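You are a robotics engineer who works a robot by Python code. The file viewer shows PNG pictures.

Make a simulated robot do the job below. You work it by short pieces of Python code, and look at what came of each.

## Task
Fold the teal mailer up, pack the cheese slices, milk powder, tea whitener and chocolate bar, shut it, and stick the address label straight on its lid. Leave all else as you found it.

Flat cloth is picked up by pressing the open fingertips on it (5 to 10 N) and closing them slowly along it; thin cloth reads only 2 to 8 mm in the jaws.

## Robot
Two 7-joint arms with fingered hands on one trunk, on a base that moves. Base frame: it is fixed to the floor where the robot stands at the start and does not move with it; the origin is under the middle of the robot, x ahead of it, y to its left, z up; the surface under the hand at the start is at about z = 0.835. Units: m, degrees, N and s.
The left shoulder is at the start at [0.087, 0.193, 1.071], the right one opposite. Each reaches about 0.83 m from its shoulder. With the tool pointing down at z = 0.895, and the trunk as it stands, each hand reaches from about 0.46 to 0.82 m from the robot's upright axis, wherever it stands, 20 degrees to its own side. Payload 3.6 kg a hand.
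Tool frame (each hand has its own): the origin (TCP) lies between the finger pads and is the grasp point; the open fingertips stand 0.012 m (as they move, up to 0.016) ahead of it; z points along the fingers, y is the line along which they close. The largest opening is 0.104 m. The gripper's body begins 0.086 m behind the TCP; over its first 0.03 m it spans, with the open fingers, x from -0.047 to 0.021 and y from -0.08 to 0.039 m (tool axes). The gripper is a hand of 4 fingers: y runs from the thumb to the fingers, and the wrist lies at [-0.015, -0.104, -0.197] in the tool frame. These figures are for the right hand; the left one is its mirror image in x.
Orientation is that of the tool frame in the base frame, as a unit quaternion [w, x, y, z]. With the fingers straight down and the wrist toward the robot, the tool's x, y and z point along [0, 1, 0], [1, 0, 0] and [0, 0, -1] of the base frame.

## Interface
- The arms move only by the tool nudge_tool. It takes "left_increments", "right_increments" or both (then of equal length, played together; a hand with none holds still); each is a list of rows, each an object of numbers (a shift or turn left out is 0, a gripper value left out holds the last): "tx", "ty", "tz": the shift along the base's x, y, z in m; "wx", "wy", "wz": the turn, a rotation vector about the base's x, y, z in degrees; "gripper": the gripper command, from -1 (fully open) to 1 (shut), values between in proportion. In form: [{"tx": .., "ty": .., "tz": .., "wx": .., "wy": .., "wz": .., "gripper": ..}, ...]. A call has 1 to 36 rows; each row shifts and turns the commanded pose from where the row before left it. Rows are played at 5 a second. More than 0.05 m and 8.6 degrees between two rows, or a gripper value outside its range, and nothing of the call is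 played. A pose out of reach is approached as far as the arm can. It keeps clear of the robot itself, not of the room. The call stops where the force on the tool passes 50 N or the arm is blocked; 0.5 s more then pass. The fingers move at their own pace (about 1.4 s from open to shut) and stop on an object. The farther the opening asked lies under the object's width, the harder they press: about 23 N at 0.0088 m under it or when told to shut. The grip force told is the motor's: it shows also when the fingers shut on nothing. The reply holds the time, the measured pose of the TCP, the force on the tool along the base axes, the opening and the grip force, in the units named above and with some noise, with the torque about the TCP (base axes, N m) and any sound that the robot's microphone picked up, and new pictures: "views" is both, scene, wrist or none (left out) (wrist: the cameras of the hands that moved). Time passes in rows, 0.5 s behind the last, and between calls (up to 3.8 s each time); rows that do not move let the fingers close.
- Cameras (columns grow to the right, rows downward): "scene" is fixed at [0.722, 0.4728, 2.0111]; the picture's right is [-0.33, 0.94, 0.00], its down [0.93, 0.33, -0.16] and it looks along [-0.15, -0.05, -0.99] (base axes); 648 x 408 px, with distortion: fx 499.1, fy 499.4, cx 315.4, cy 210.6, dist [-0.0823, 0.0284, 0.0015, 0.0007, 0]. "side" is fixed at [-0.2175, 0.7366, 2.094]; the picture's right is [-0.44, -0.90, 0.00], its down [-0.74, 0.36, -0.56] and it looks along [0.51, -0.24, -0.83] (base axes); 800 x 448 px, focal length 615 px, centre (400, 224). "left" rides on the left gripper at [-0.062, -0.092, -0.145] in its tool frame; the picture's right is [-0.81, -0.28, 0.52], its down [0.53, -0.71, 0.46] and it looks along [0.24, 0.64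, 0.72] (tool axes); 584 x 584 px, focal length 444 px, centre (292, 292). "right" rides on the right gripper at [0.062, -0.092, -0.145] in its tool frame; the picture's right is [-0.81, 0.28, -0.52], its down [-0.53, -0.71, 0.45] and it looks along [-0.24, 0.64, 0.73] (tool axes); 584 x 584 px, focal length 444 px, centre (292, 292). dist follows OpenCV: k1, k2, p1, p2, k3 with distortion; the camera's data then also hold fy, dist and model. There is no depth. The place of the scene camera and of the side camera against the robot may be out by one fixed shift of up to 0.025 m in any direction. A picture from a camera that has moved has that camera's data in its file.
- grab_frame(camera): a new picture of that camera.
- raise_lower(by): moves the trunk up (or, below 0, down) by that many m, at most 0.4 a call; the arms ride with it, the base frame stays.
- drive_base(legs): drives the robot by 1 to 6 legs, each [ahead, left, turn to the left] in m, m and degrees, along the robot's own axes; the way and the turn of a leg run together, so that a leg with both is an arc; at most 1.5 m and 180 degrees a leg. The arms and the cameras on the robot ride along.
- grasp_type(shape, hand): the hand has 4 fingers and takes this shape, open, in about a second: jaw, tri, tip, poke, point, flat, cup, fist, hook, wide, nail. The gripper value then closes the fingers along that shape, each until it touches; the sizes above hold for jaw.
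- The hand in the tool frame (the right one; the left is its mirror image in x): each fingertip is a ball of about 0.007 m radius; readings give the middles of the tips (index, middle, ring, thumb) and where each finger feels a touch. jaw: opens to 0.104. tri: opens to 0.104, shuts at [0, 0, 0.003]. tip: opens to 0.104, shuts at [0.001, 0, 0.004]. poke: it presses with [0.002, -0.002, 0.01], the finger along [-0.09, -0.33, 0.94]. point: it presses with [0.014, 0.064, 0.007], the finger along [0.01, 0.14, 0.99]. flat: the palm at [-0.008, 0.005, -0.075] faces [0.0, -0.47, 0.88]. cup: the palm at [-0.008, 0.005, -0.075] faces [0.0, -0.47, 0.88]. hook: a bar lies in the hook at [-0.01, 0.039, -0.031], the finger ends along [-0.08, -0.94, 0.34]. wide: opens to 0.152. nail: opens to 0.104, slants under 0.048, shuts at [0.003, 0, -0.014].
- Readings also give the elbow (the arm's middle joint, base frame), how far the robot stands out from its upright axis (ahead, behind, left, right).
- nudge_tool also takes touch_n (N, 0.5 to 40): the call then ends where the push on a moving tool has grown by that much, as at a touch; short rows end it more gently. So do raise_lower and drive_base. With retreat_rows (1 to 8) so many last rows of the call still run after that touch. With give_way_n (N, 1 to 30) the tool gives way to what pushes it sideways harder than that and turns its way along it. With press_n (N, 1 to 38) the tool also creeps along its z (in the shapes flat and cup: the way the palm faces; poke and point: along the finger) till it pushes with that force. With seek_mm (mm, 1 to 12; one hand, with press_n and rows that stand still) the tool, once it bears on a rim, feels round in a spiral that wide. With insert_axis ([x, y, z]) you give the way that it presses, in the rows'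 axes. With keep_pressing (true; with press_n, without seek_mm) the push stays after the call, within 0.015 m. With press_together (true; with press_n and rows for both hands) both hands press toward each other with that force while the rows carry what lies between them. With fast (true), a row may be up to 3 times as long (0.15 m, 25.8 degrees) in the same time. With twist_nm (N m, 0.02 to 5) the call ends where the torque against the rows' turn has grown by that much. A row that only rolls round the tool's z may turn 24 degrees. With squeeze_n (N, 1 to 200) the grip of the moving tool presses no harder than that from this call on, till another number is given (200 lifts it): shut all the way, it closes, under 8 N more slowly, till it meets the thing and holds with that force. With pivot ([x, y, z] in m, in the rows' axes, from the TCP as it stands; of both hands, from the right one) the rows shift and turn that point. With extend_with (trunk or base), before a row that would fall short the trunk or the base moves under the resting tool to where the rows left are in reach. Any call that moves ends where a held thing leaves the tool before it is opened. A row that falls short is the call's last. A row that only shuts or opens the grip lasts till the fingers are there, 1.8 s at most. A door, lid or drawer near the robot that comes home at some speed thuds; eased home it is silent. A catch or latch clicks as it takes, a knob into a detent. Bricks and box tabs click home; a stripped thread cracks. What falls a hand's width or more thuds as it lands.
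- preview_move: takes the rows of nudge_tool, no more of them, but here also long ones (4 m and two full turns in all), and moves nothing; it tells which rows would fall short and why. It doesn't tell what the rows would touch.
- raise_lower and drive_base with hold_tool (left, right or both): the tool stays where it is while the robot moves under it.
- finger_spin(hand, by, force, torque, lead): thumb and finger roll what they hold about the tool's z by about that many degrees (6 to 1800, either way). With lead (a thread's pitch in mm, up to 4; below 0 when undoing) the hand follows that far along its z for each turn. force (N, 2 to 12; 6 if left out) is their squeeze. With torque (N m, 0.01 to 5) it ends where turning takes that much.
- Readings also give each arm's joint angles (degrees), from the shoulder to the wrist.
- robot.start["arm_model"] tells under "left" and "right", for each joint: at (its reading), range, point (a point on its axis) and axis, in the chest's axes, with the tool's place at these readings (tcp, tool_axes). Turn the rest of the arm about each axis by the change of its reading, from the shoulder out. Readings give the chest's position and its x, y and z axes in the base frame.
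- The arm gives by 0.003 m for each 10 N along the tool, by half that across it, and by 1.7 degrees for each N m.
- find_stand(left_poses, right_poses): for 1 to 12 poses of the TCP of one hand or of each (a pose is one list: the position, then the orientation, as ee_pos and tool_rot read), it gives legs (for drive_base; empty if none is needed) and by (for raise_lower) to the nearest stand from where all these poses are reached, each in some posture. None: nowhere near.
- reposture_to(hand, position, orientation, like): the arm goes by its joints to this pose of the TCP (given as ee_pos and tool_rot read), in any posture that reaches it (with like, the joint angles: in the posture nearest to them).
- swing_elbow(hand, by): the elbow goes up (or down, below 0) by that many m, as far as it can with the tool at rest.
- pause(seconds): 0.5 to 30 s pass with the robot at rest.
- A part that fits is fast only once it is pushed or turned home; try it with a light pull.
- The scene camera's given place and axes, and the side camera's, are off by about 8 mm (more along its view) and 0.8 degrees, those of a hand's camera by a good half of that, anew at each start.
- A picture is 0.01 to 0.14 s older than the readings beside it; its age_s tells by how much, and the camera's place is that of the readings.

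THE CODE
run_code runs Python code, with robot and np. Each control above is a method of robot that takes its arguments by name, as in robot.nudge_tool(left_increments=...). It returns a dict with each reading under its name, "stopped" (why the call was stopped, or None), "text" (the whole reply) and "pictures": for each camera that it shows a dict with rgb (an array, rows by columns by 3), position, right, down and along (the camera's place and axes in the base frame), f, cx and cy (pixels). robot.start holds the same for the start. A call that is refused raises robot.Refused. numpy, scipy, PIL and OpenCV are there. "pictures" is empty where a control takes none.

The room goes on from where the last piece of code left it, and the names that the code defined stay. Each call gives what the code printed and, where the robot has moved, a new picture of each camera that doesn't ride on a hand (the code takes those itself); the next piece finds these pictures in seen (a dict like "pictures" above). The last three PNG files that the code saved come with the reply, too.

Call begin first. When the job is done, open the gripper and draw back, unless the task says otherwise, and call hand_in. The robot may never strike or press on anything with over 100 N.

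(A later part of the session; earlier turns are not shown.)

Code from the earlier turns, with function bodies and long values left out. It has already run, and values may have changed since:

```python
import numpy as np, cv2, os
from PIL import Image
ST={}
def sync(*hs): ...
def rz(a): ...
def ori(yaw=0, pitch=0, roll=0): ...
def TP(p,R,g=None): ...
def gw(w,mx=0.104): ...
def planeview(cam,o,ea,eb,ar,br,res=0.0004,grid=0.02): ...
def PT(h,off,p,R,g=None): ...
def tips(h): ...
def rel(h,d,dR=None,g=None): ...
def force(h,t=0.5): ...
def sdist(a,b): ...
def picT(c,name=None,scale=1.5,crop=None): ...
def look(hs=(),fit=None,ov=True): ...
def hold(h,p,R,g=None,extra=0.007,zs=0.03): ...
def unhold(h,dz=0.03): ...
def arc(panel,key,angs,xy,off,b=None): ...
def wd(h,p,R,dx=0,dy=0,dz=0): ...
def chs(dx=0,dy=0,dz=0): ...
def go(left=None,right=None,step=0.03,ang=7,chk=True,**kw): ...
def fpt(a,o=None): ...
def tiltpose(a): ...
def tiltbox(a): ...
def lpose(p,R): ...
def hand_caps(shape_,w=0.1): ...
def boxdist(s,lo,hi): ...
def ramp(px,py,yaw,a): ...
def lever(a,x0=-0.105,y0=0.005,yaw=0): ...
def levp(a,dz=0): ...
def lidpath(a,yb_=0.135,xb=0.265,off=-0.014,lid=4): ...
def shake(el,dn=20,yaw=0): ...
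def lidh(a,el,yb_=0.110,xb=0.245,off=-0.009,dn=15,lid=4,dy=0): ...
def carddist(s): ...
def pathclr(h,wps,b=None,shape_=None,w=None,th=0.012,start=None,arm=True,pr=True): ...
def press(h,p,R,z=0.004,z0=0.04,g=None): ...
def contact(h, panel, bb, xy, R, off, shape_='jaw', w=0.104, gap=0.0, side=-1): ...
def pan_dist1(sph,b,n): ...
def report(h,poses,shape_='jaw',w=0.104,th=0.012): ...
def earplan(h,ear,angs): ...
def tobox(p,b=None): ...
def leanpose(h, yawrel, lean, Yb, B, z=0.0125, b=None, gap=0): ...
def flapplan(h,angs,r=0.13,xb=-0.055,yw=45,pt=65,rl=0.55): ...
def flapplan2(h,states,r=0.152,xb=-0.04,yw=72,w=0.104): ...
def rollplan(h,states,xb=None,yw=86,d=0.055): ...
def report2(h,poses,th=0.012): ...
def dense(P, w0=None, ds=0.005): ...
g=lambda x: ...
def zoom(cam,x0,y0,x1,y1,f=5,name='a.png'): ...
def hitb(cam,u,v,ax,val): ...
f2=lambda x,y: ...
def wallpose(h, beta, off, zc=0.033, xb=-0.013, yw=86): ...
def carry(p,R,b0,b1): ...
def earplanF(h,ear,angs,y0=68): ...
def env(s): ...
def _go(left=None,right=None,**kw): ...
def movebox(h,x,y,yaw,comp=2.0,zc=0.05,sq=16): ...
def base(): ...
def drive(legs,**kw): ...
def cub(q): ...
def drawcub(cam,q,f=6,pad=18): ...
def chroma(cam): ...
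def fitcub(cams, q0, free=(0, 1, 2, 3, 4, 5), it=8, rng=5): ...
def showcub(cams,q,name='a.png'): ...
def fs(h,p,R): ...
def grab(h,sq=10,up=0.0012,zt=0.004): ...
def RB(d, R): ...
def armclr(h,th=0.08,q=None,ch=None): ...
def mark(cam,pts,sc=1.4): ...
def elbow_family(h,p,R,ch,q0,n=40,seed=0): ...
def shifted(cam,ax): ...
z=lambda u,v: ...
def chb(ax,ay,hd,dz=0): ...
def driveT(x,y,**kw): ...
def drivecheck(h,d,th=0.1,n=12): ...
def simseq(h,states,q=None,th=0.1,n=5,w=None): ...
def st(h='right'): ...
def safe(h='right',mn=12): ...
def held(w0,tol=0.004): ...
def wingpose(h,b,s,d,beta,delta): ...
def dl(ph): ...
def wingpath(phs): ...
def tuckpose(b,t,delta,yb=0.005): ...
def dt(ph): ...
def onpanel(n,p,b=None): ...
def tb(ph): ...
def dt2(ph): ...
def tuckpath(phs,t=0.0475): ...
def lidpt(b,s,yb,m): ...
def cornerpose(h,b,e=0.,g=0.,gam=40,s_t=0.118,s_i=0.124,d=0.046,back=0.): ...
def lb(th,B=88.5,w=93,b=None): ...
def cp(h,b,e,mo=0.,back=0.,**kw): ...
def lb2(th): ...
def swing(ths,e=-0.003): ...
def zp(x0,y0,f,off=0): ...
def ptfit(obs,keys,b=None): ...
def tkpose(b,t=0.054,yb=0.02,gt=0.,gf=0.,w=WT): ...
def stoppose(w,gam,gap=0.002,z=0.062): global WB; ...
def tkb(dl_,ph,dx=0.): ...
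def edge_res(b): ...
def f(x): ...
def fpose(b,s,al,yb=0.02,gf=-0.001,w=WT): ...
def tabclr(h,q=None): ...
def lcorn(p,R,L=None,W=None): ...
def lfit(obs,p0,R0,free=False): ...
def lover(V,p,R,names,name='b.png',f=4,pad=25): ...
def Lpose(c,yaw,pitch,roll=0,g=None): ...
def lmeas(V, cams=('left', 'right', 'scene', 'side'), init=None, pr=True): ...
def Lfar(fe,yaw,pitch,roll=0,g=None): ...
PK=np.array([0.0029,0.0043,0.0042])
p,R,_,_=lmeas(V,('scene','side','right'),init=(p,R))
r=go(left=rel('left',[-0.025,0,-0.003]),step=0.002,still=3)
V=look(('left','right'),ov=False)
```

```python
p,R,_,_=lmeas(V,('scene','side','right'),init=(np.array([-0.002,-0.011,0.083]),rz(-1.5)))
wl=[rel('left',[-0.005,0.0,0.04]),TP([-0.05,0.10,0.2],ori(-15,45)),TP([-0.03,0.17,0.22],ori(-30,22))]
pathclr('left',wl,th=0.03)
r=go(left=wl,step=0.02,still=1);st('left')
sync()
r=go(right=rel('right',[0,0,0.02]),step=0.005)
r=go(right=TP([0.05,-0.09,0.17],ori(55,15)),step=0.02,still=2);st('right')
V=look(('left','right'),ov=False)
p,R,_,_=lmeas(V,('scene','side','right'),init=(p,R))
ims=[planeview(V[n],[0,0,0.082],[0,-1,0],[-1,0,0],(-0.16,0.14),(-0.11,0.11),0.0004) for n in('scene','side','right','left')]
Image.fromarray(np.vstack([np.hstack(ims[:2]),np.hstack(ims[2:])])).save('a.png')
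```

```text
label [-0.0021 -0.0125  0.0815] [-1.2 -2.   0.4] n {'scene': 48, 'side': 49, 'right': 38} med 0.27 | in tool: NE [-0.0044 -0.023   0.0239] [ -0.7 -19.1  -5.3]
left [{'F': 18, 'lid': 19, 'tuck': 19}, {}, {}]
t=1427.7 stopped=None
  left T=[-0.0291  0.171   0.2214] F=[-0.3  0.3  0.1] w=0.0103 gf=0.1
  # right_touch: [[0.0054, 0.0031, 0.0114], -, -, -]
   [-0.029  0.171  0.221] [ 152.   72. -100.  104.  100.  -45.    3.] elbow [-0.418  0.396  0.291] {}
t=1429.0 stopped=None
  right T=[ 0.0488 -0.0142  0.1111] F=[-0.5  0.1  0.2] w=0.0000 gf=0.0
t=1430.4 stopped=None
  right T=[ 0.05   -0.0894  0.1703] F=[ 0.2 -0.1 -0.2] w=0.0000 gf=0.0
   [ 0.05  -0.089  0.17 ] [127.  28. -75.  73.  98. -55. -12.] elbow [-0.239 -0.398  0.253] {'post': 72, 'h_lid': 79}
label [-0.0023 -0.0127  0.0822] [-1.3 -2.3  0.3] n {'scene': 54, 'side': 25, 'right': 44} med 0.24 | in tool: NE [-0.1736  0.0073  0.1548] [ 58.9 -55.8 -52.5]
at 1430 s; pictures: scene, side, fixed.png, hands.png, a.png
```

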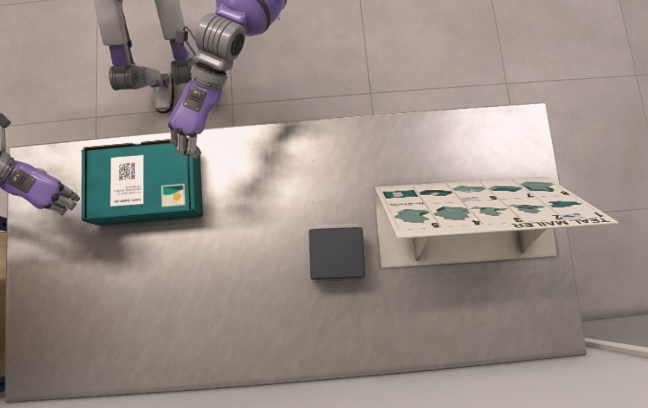

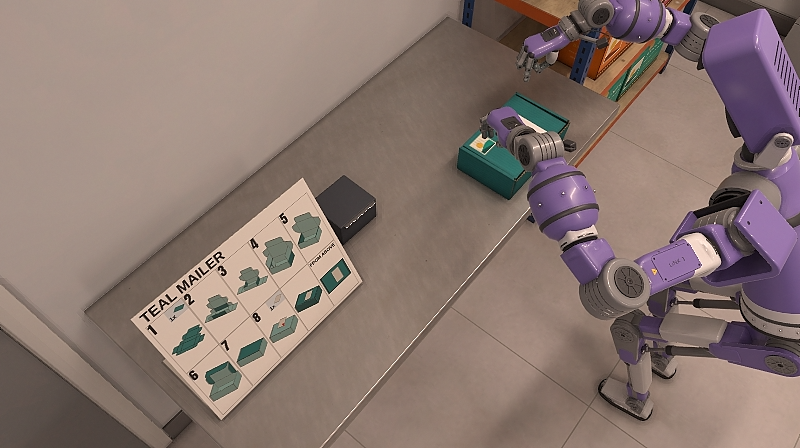

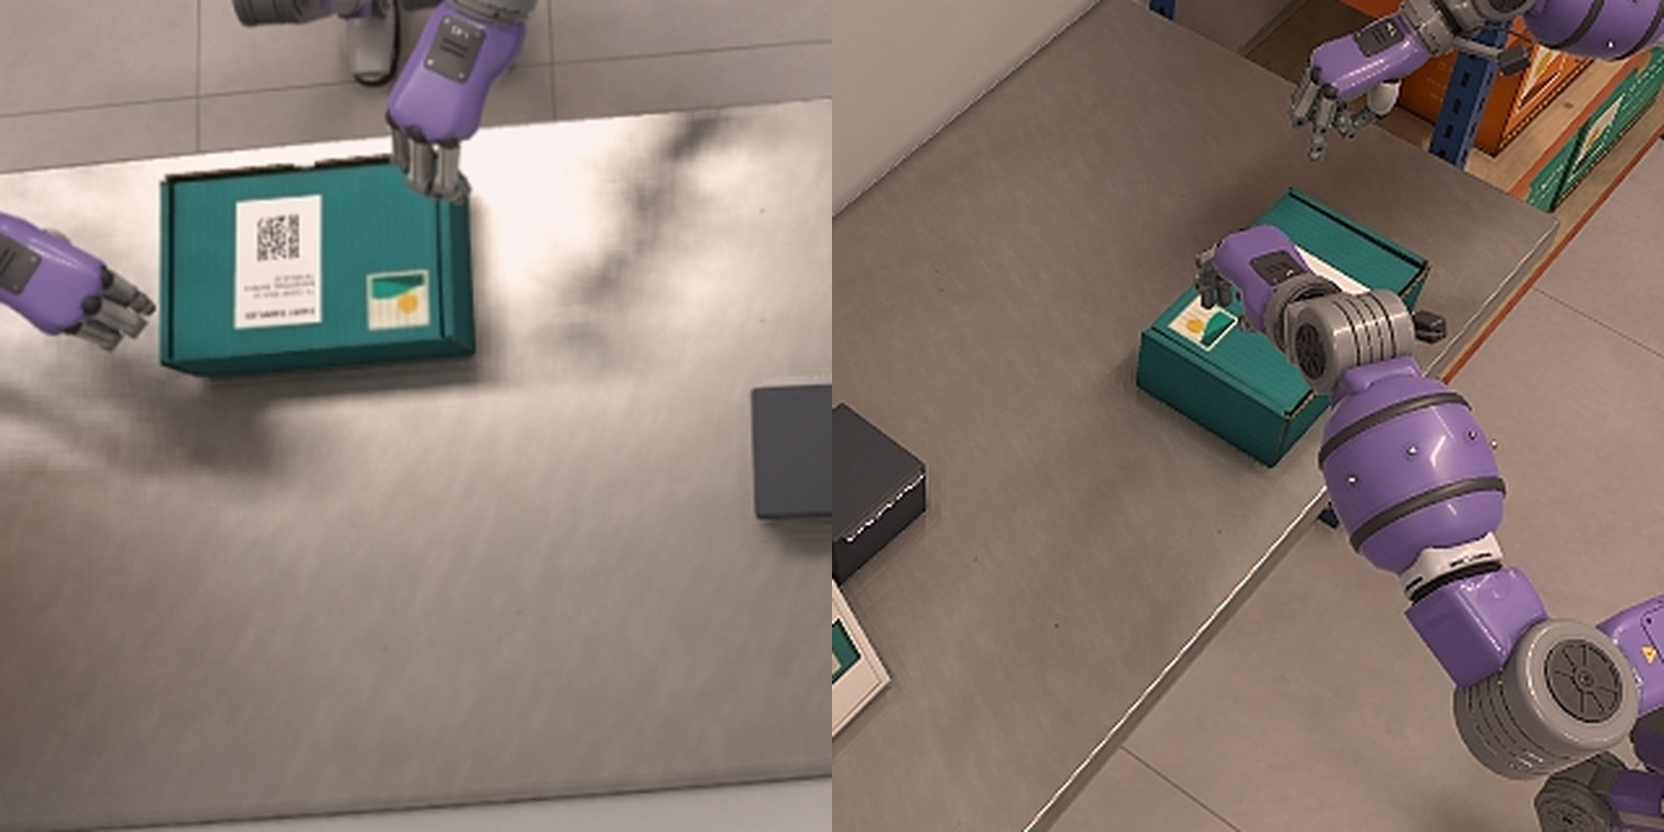

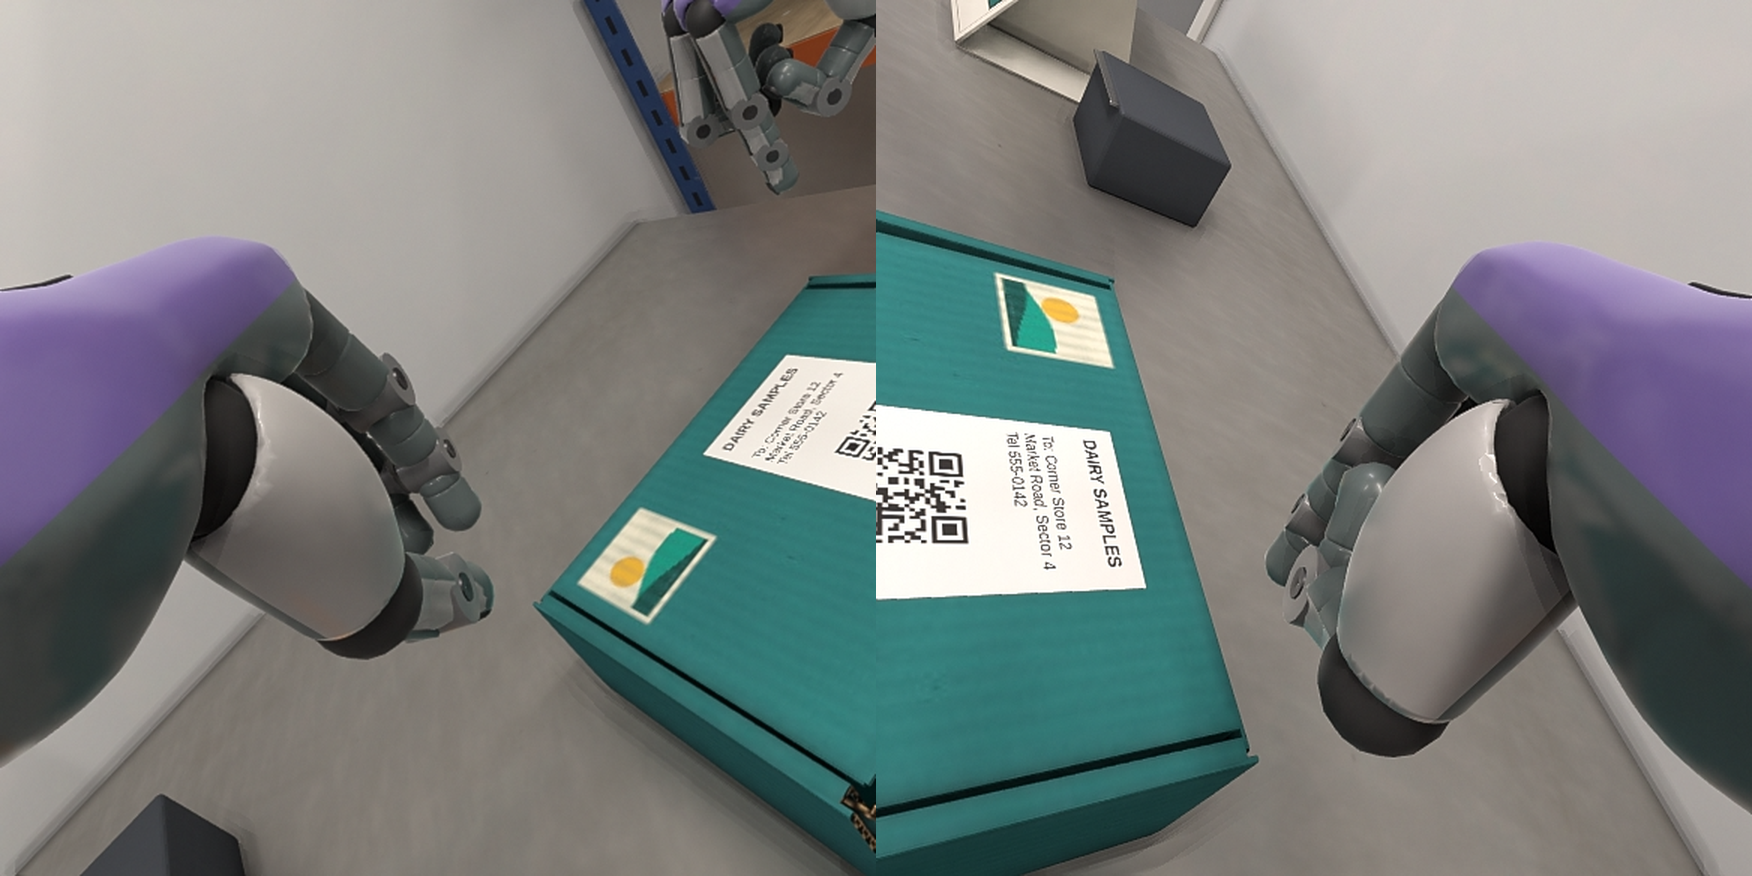

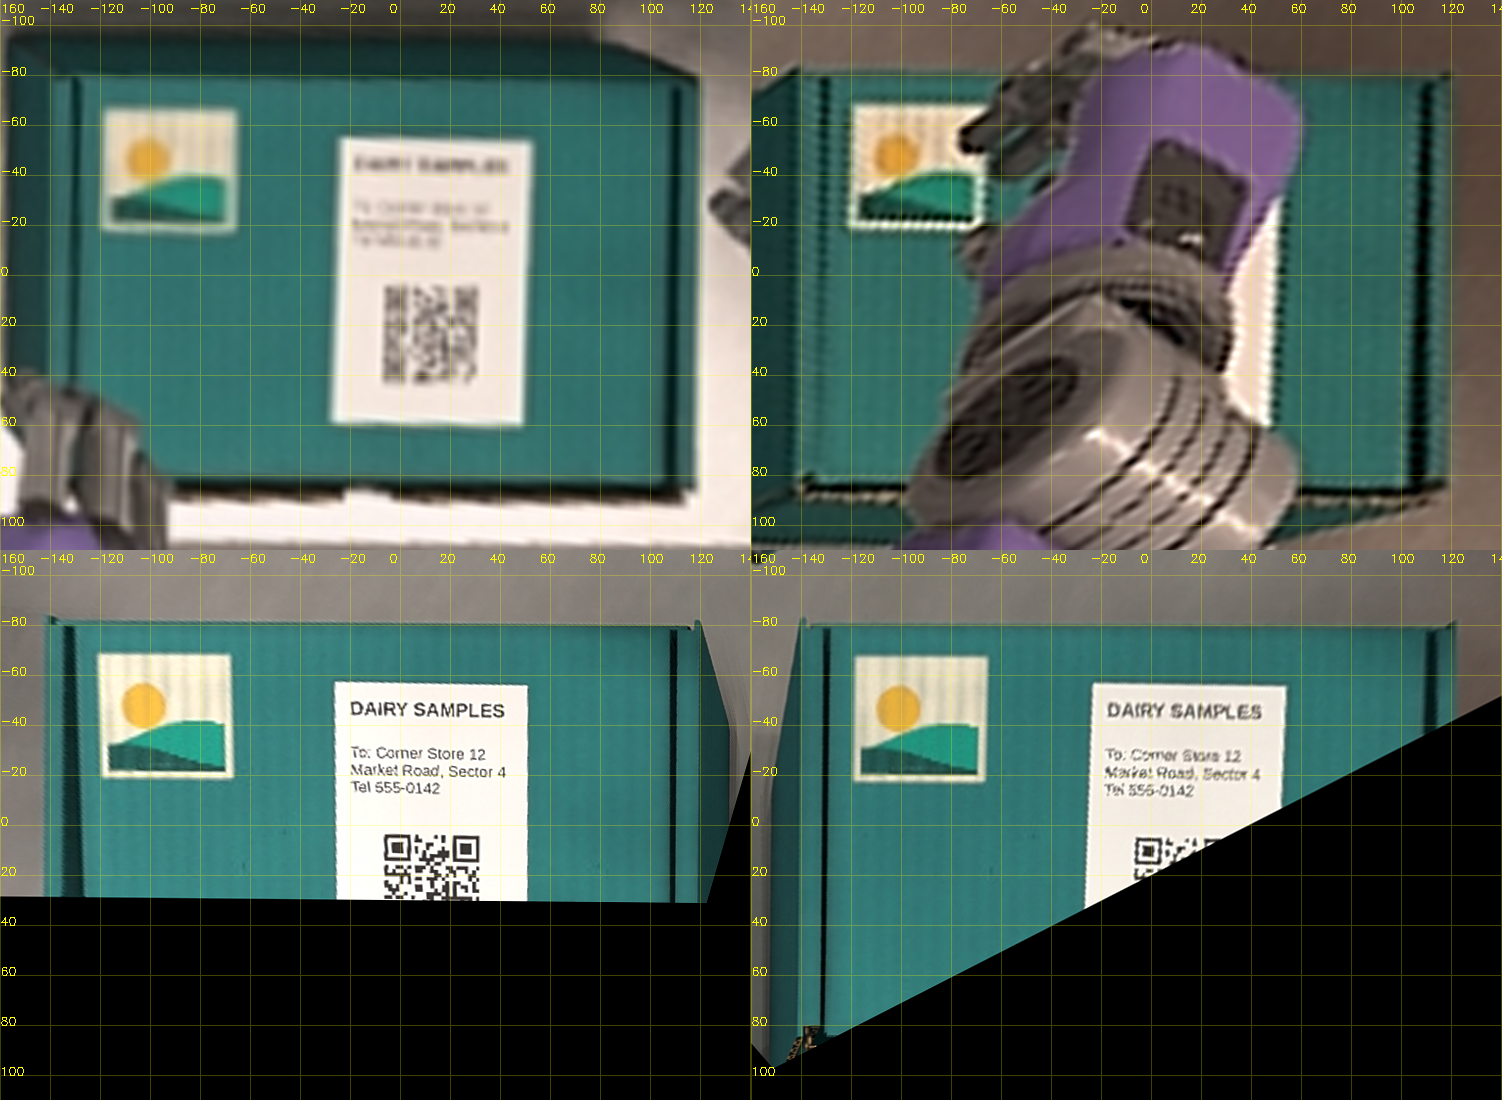

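```python
LC=np.array([-0.002,-0.0127]);LYAW=-1.2
Rq=ori(45,19)
def zl(x): return 0.0825+0.036*x
def presspt(a,b,F=8,hold=4):
    xy=LC+rz(LYAW).apply([a,b,0])[:2];z=zl(xy[0])+0.007
    go(right=PT('right',PK,[*xy,z+0.008],Rq),step=0.015,quiet=True)
    go(right=PT('right',PK,[*xy,z-0.005],Rq),step=0.002,touch_n=1.5,quiet=True)
    z0=tips('right')[0][2]
    r=go(right=rel('right',[0,0,0]),still=hold,press_n=F,quiet=True)
    t=tips('right')[0];print((a,b),'touch z',round(z0-0.007,4),'tip',t.round(4),'F',force('right').round(1),[l for l in r['text'].split('\n') if 'heard' in l or 'sound' in l])
    sync();go(right=PT('right',PK,[*xy,z+0.008],Rq),step=0.005,quiet=True)
r=go(right=PT('right',PK,[0.0,-0.02,0.125],Rq),step=0.02);st('right')
presspt(0,0,8,6)
V=look(('left','right'),ov=False)
```

```text
t=1431.8 stopped=None
  right T=[-0.0027 -0.0252  0.1274] F=[-0.5  0.3  0.1] w=0.0000 gf=0.1
   [-0.003 -0.025  0.127] [126.  29. -84.  97.  66. -46.  32.] elbow [-0.242 -0.406  0.242] {'h_F': 80, 'h_lid': 37, 'h_tuck': 78}
t=1434.5 stopped=stopped in row 7 (right hand): the force on the tool changed by as much as was asked; the commanded pose now lies on the row's line, as far along as the tool got
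  right T=[-0.0038 -0.0197  0.0923] F=[-0.4 -0.   0.6] w=0.0000 gf=0.0
  # right_touch: [[0.0042, 0.0018, 0.0103], -, -, -]
  # stopped in row 7 (right hand): the force on the tool changed by as much as was asked; the commanded pose now lies on the row's line, as far along as the tool got
(0, 0) touch z 0.0825 tip [-0.0057 -0.0163  0.0878] F [-2.1 -1.   8.2] []
  !! right off by [ 0.0017  0.0009 -0.0065], 0.6 deg
at 1437 s; pictures: scene, side, fixed.png, hands.png
```

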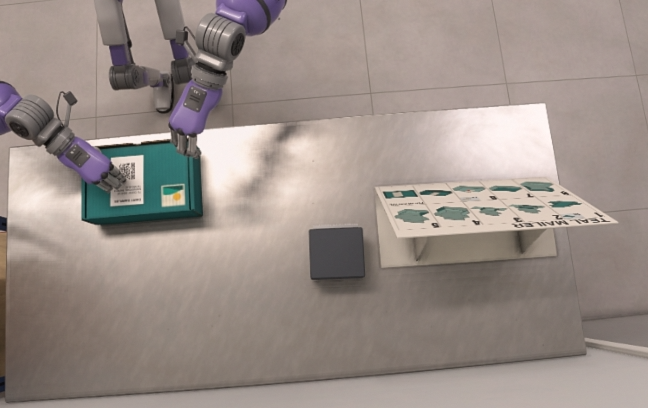

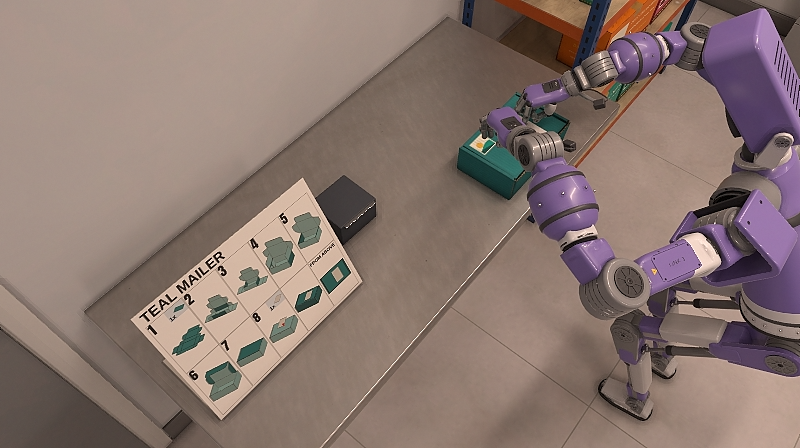

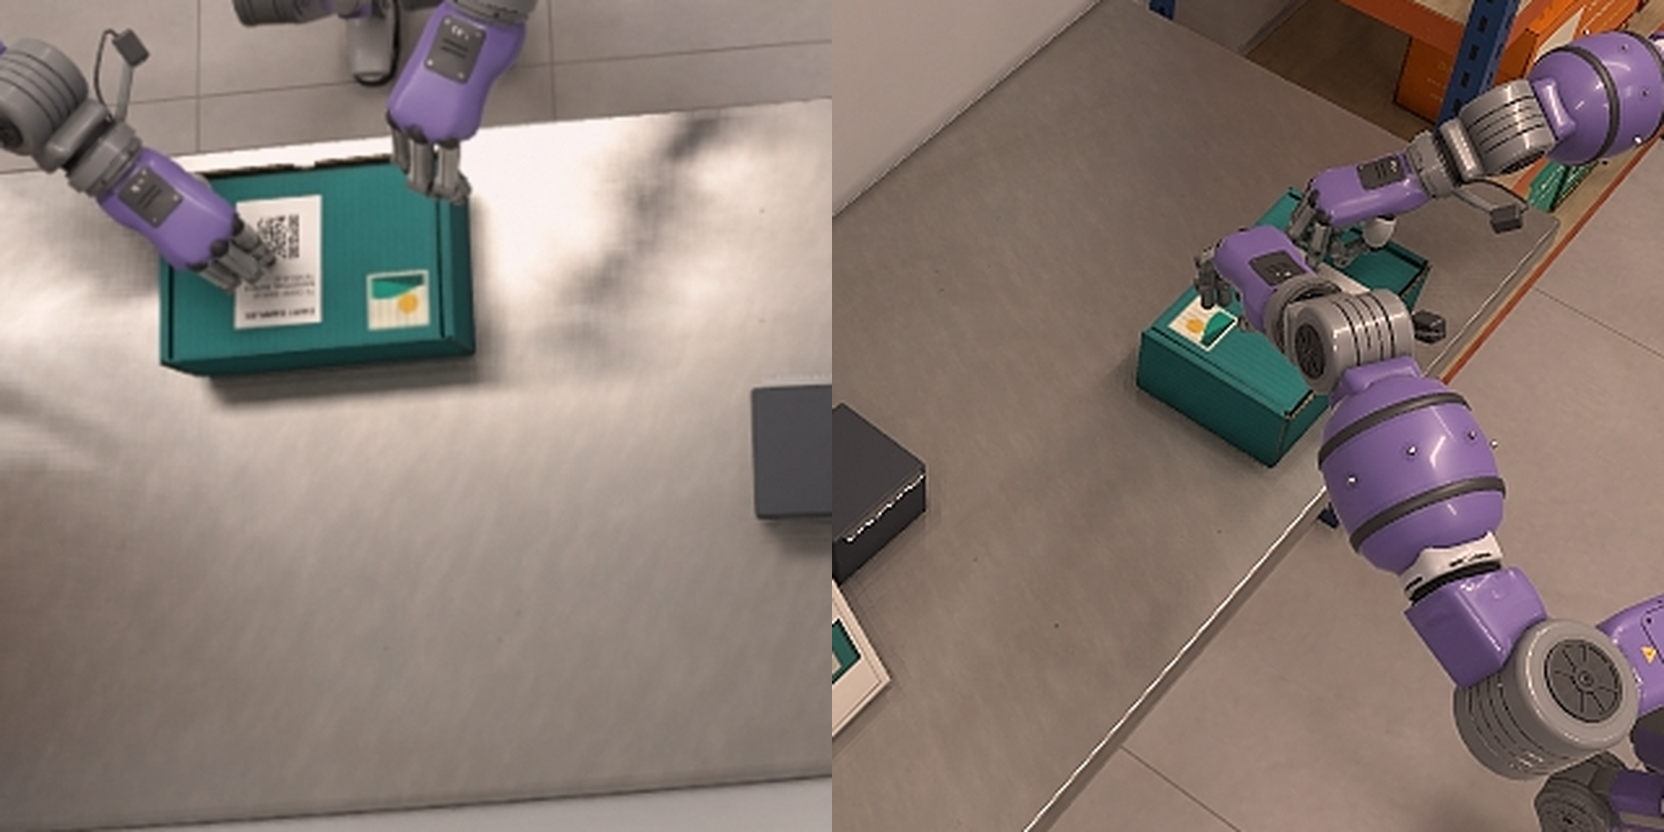

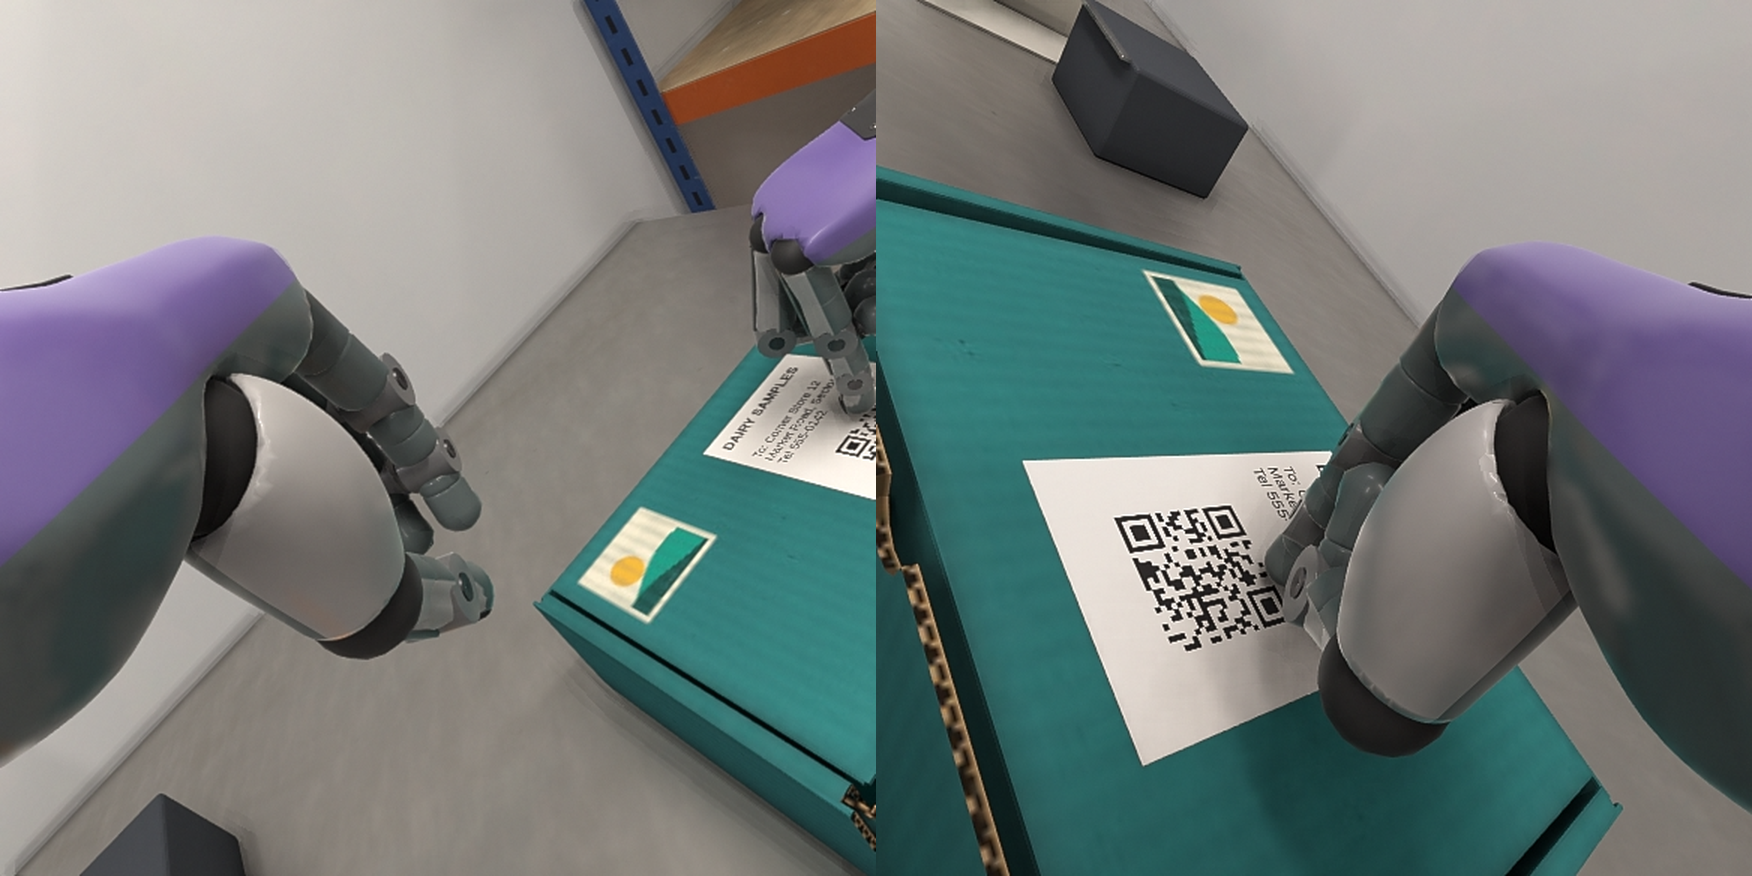

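```python
import io,contextlib
sync()
def presspt(a,b,F=8,hold=4):
    xy=LC+rz(LYAW).apply([a,b,0])[:2];z=zl(xy[0])+0.007
    with contextlib.redirect_stdout(io.StringIO()) as f:
        go(right=PT('right',PK,[*xy,z+0.008],Rq),step=0.012,quiet=True)
        go(right=PT('right',PK,[*xy,z-0.005],Rq),step=0.002,touch_n=1.5,quiet=True)
        z0=tips('right')[0][2]
        r=go(right=rel('right',[0,0,0]),still=hold,press_n=F,quiet=True)
        t=tips('right')[0];Fo=force('right')
        go(right=rel('right',[0,0,0.016]),step=0.006,quiet=True);sync()
    print((a,b),'touch z',round(z0-0.007,4),'tip',t.round(4),'F',Fo.round(1),'up',tips('right')[0][2].round(4),[l for l in f.getvalue().split('\n') if 'heard' in l or 'sound' in l])
go(right=rel('right',[0,0,0.008]),step=0.004,quiet=True);sync()
for a,b in[(0.024,0),(0.048,0),(0.048,0.028),(0.024,0.028),(0,0.028)]: presspt(a,b)
V=look(('left','right'),ov=False)
```

```text
(0.024, 0) touch z 0.0834 tip [ 0.0197 -0.017   0.0892] F [-0.7 -0.3  7.8] up 0.1002 []
(0.048, 0) touch z 0.0821 tip [ 0.0428 -0.0169  0.0885] F [-2.4 -1.6  7.8] up 0.0997 []
(0.048, 0.028) touch z 0.0836 tip [0.0438 0.0116 0.0902] F [-1.1 -0.3  8.6] up 0.1004 []
(0.024, 0.028) touch z 0.0821 tip [0.0209 0.0106 0.0887] F [-0.9 -0.3  7.3] up 0.0996 []
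(0, 0.028) touch z 0.081 tip [-0.0028  0.0131  0.0878] F [ 0.5 -0.8  7.3] up 0.0985 []
at 1467 s; pictures: scene, side, fixed.png, hands.png
```

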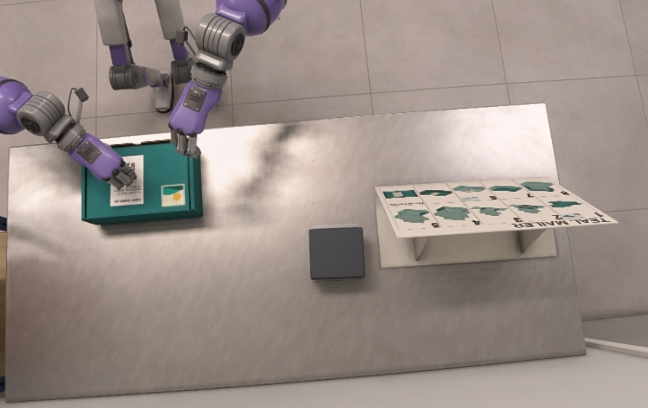

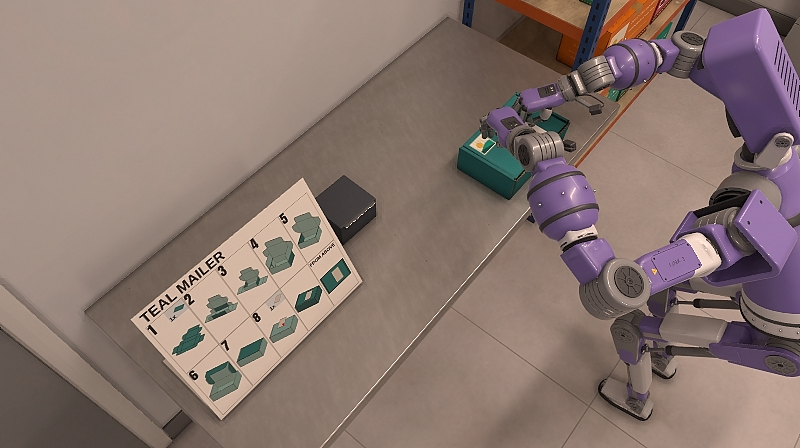

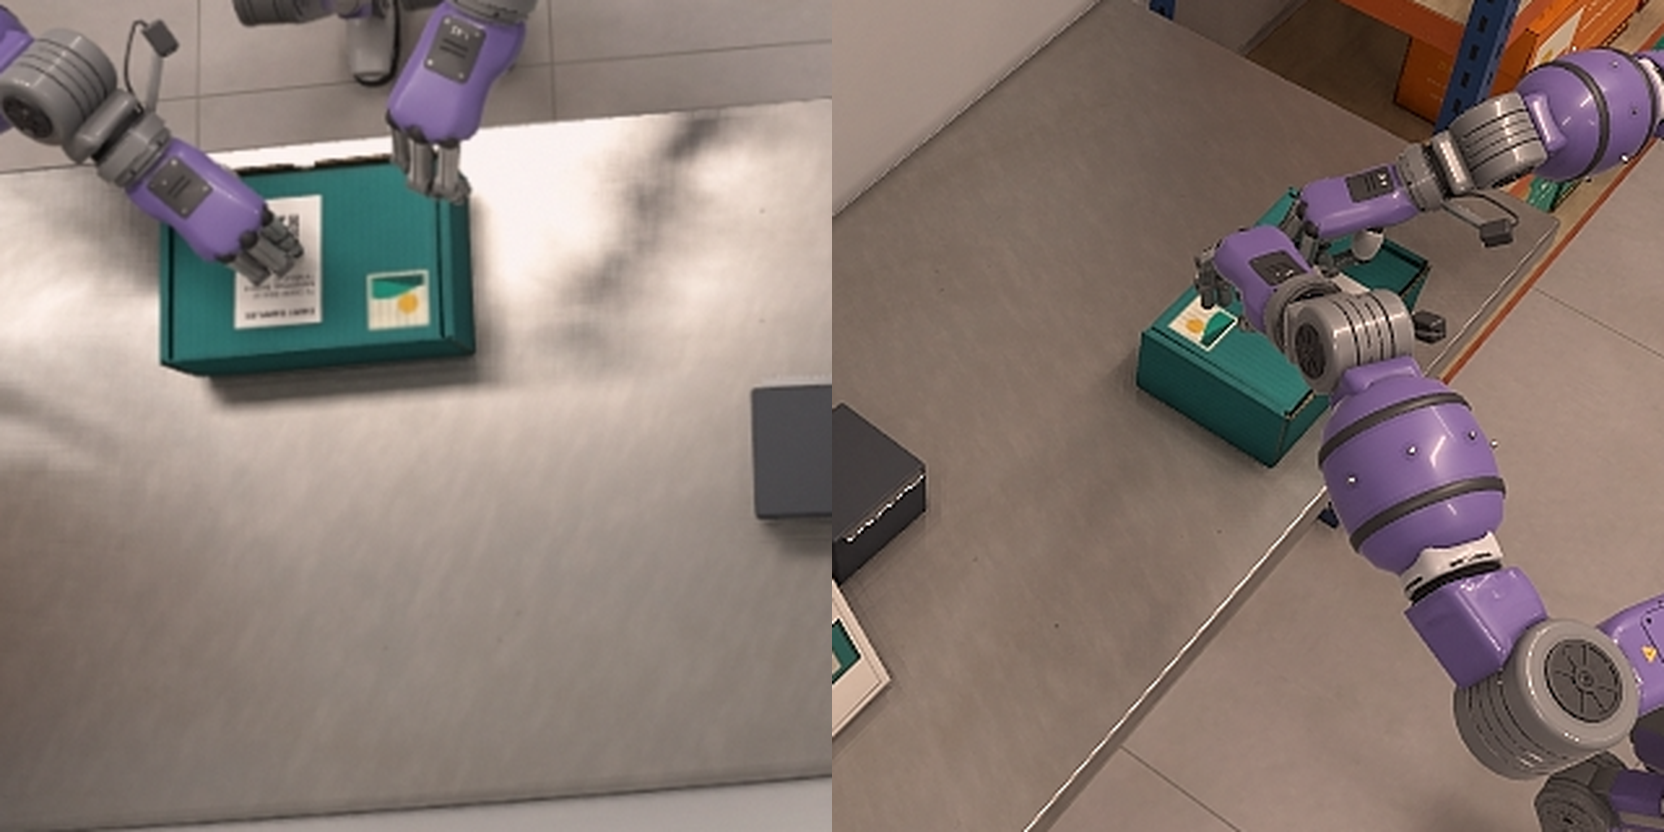

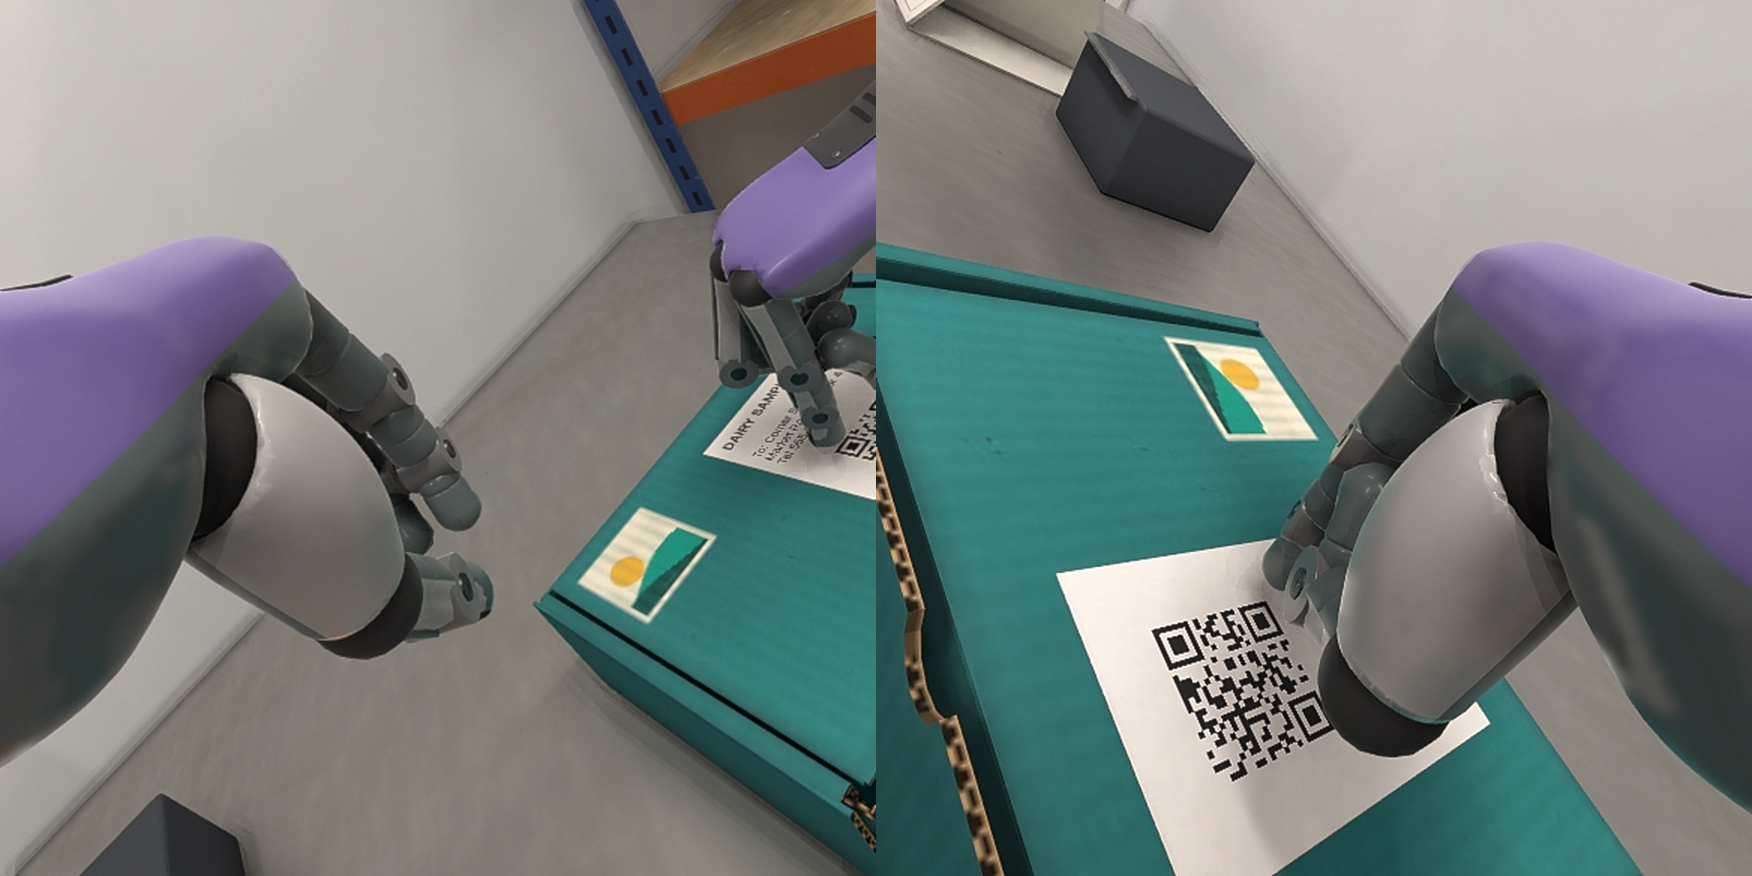

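```python
LC=np.array([0.0,-0.0107])
for a,b in[(-0.024,0.028),(-0.048,0.028),(-0.048,0),(-0.024,0),(-0.048,-0.028),(-0.024,-0.028),(0,-0.028),(0.024,-0.028),(0.048,-0.028)]: presspt(a,b)
st('right')
V=look(('left','right'),ov=False)
```

```text
(-0.024, 0.028) touch z 0.0789 tip [-0.0239  0.014   0.0867] F [ 0.1 -1.5  8.5] up 0.0992 []
(-0.048, 0.028) touch z 0.0808 tip [-0.0481  0.0139  0.0882] F [ 0.5 -1.2  9.2] up 0.0973 []
(-0.048, 0) touch z 0.0805 tip [-0.0496 -0.0141  0.087 ] F [-0.1 -1.2  7.3] up 0.0972 []
(-0.024, 0) touch z 0.0819 tip [-0.0241 -0.0136  0.0886] F [-0.7 -0.9  7.8] up 0.0969 []
(-0.048, -0.028) touch z 0.0798 tip [-0.0507 -0.04    0.0864] F [-0.8 -0.4  8.4] up 0.0972 []
(-0.024, -0.028) touch z 0.0793 tip [-0.0269 -0.0409  0.0866] F [-0.6 -0.1  8.1] up 0.0989 []
(0, -0.028) touch z 0.0812 tip [-0.0026 -0.0414  0.0871] F [-2.7 -2.2  8.4] up 0.098 []
(0.024, -0.028) touch z 0.0833 tip [ 0.0211 -0.0429  0.0876] F [-0.  -2.   8.1] up 0.099 []
(0.048, -0.028) touch z 0.0832 tip [ 0.0439 -0.0426  0.0896] F [-0.5 -1.2  7.8] up 0.1005 []
   [ 0.046 -0.046  0.104] [114.  26. -70.  85.  67. -49.  14.] elbow [-0.24  -0.388  0.189] {'h_B': 32, 'h_lid': 13, 'h_eFR': 71, 'h_eBR': 59, 'h_sR': 56, 'h_tR': 52, 'h_iR': 52, 'h_wR': 53}
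at 1517 s; pictures: scene, side, fixed.png, hands.png
```

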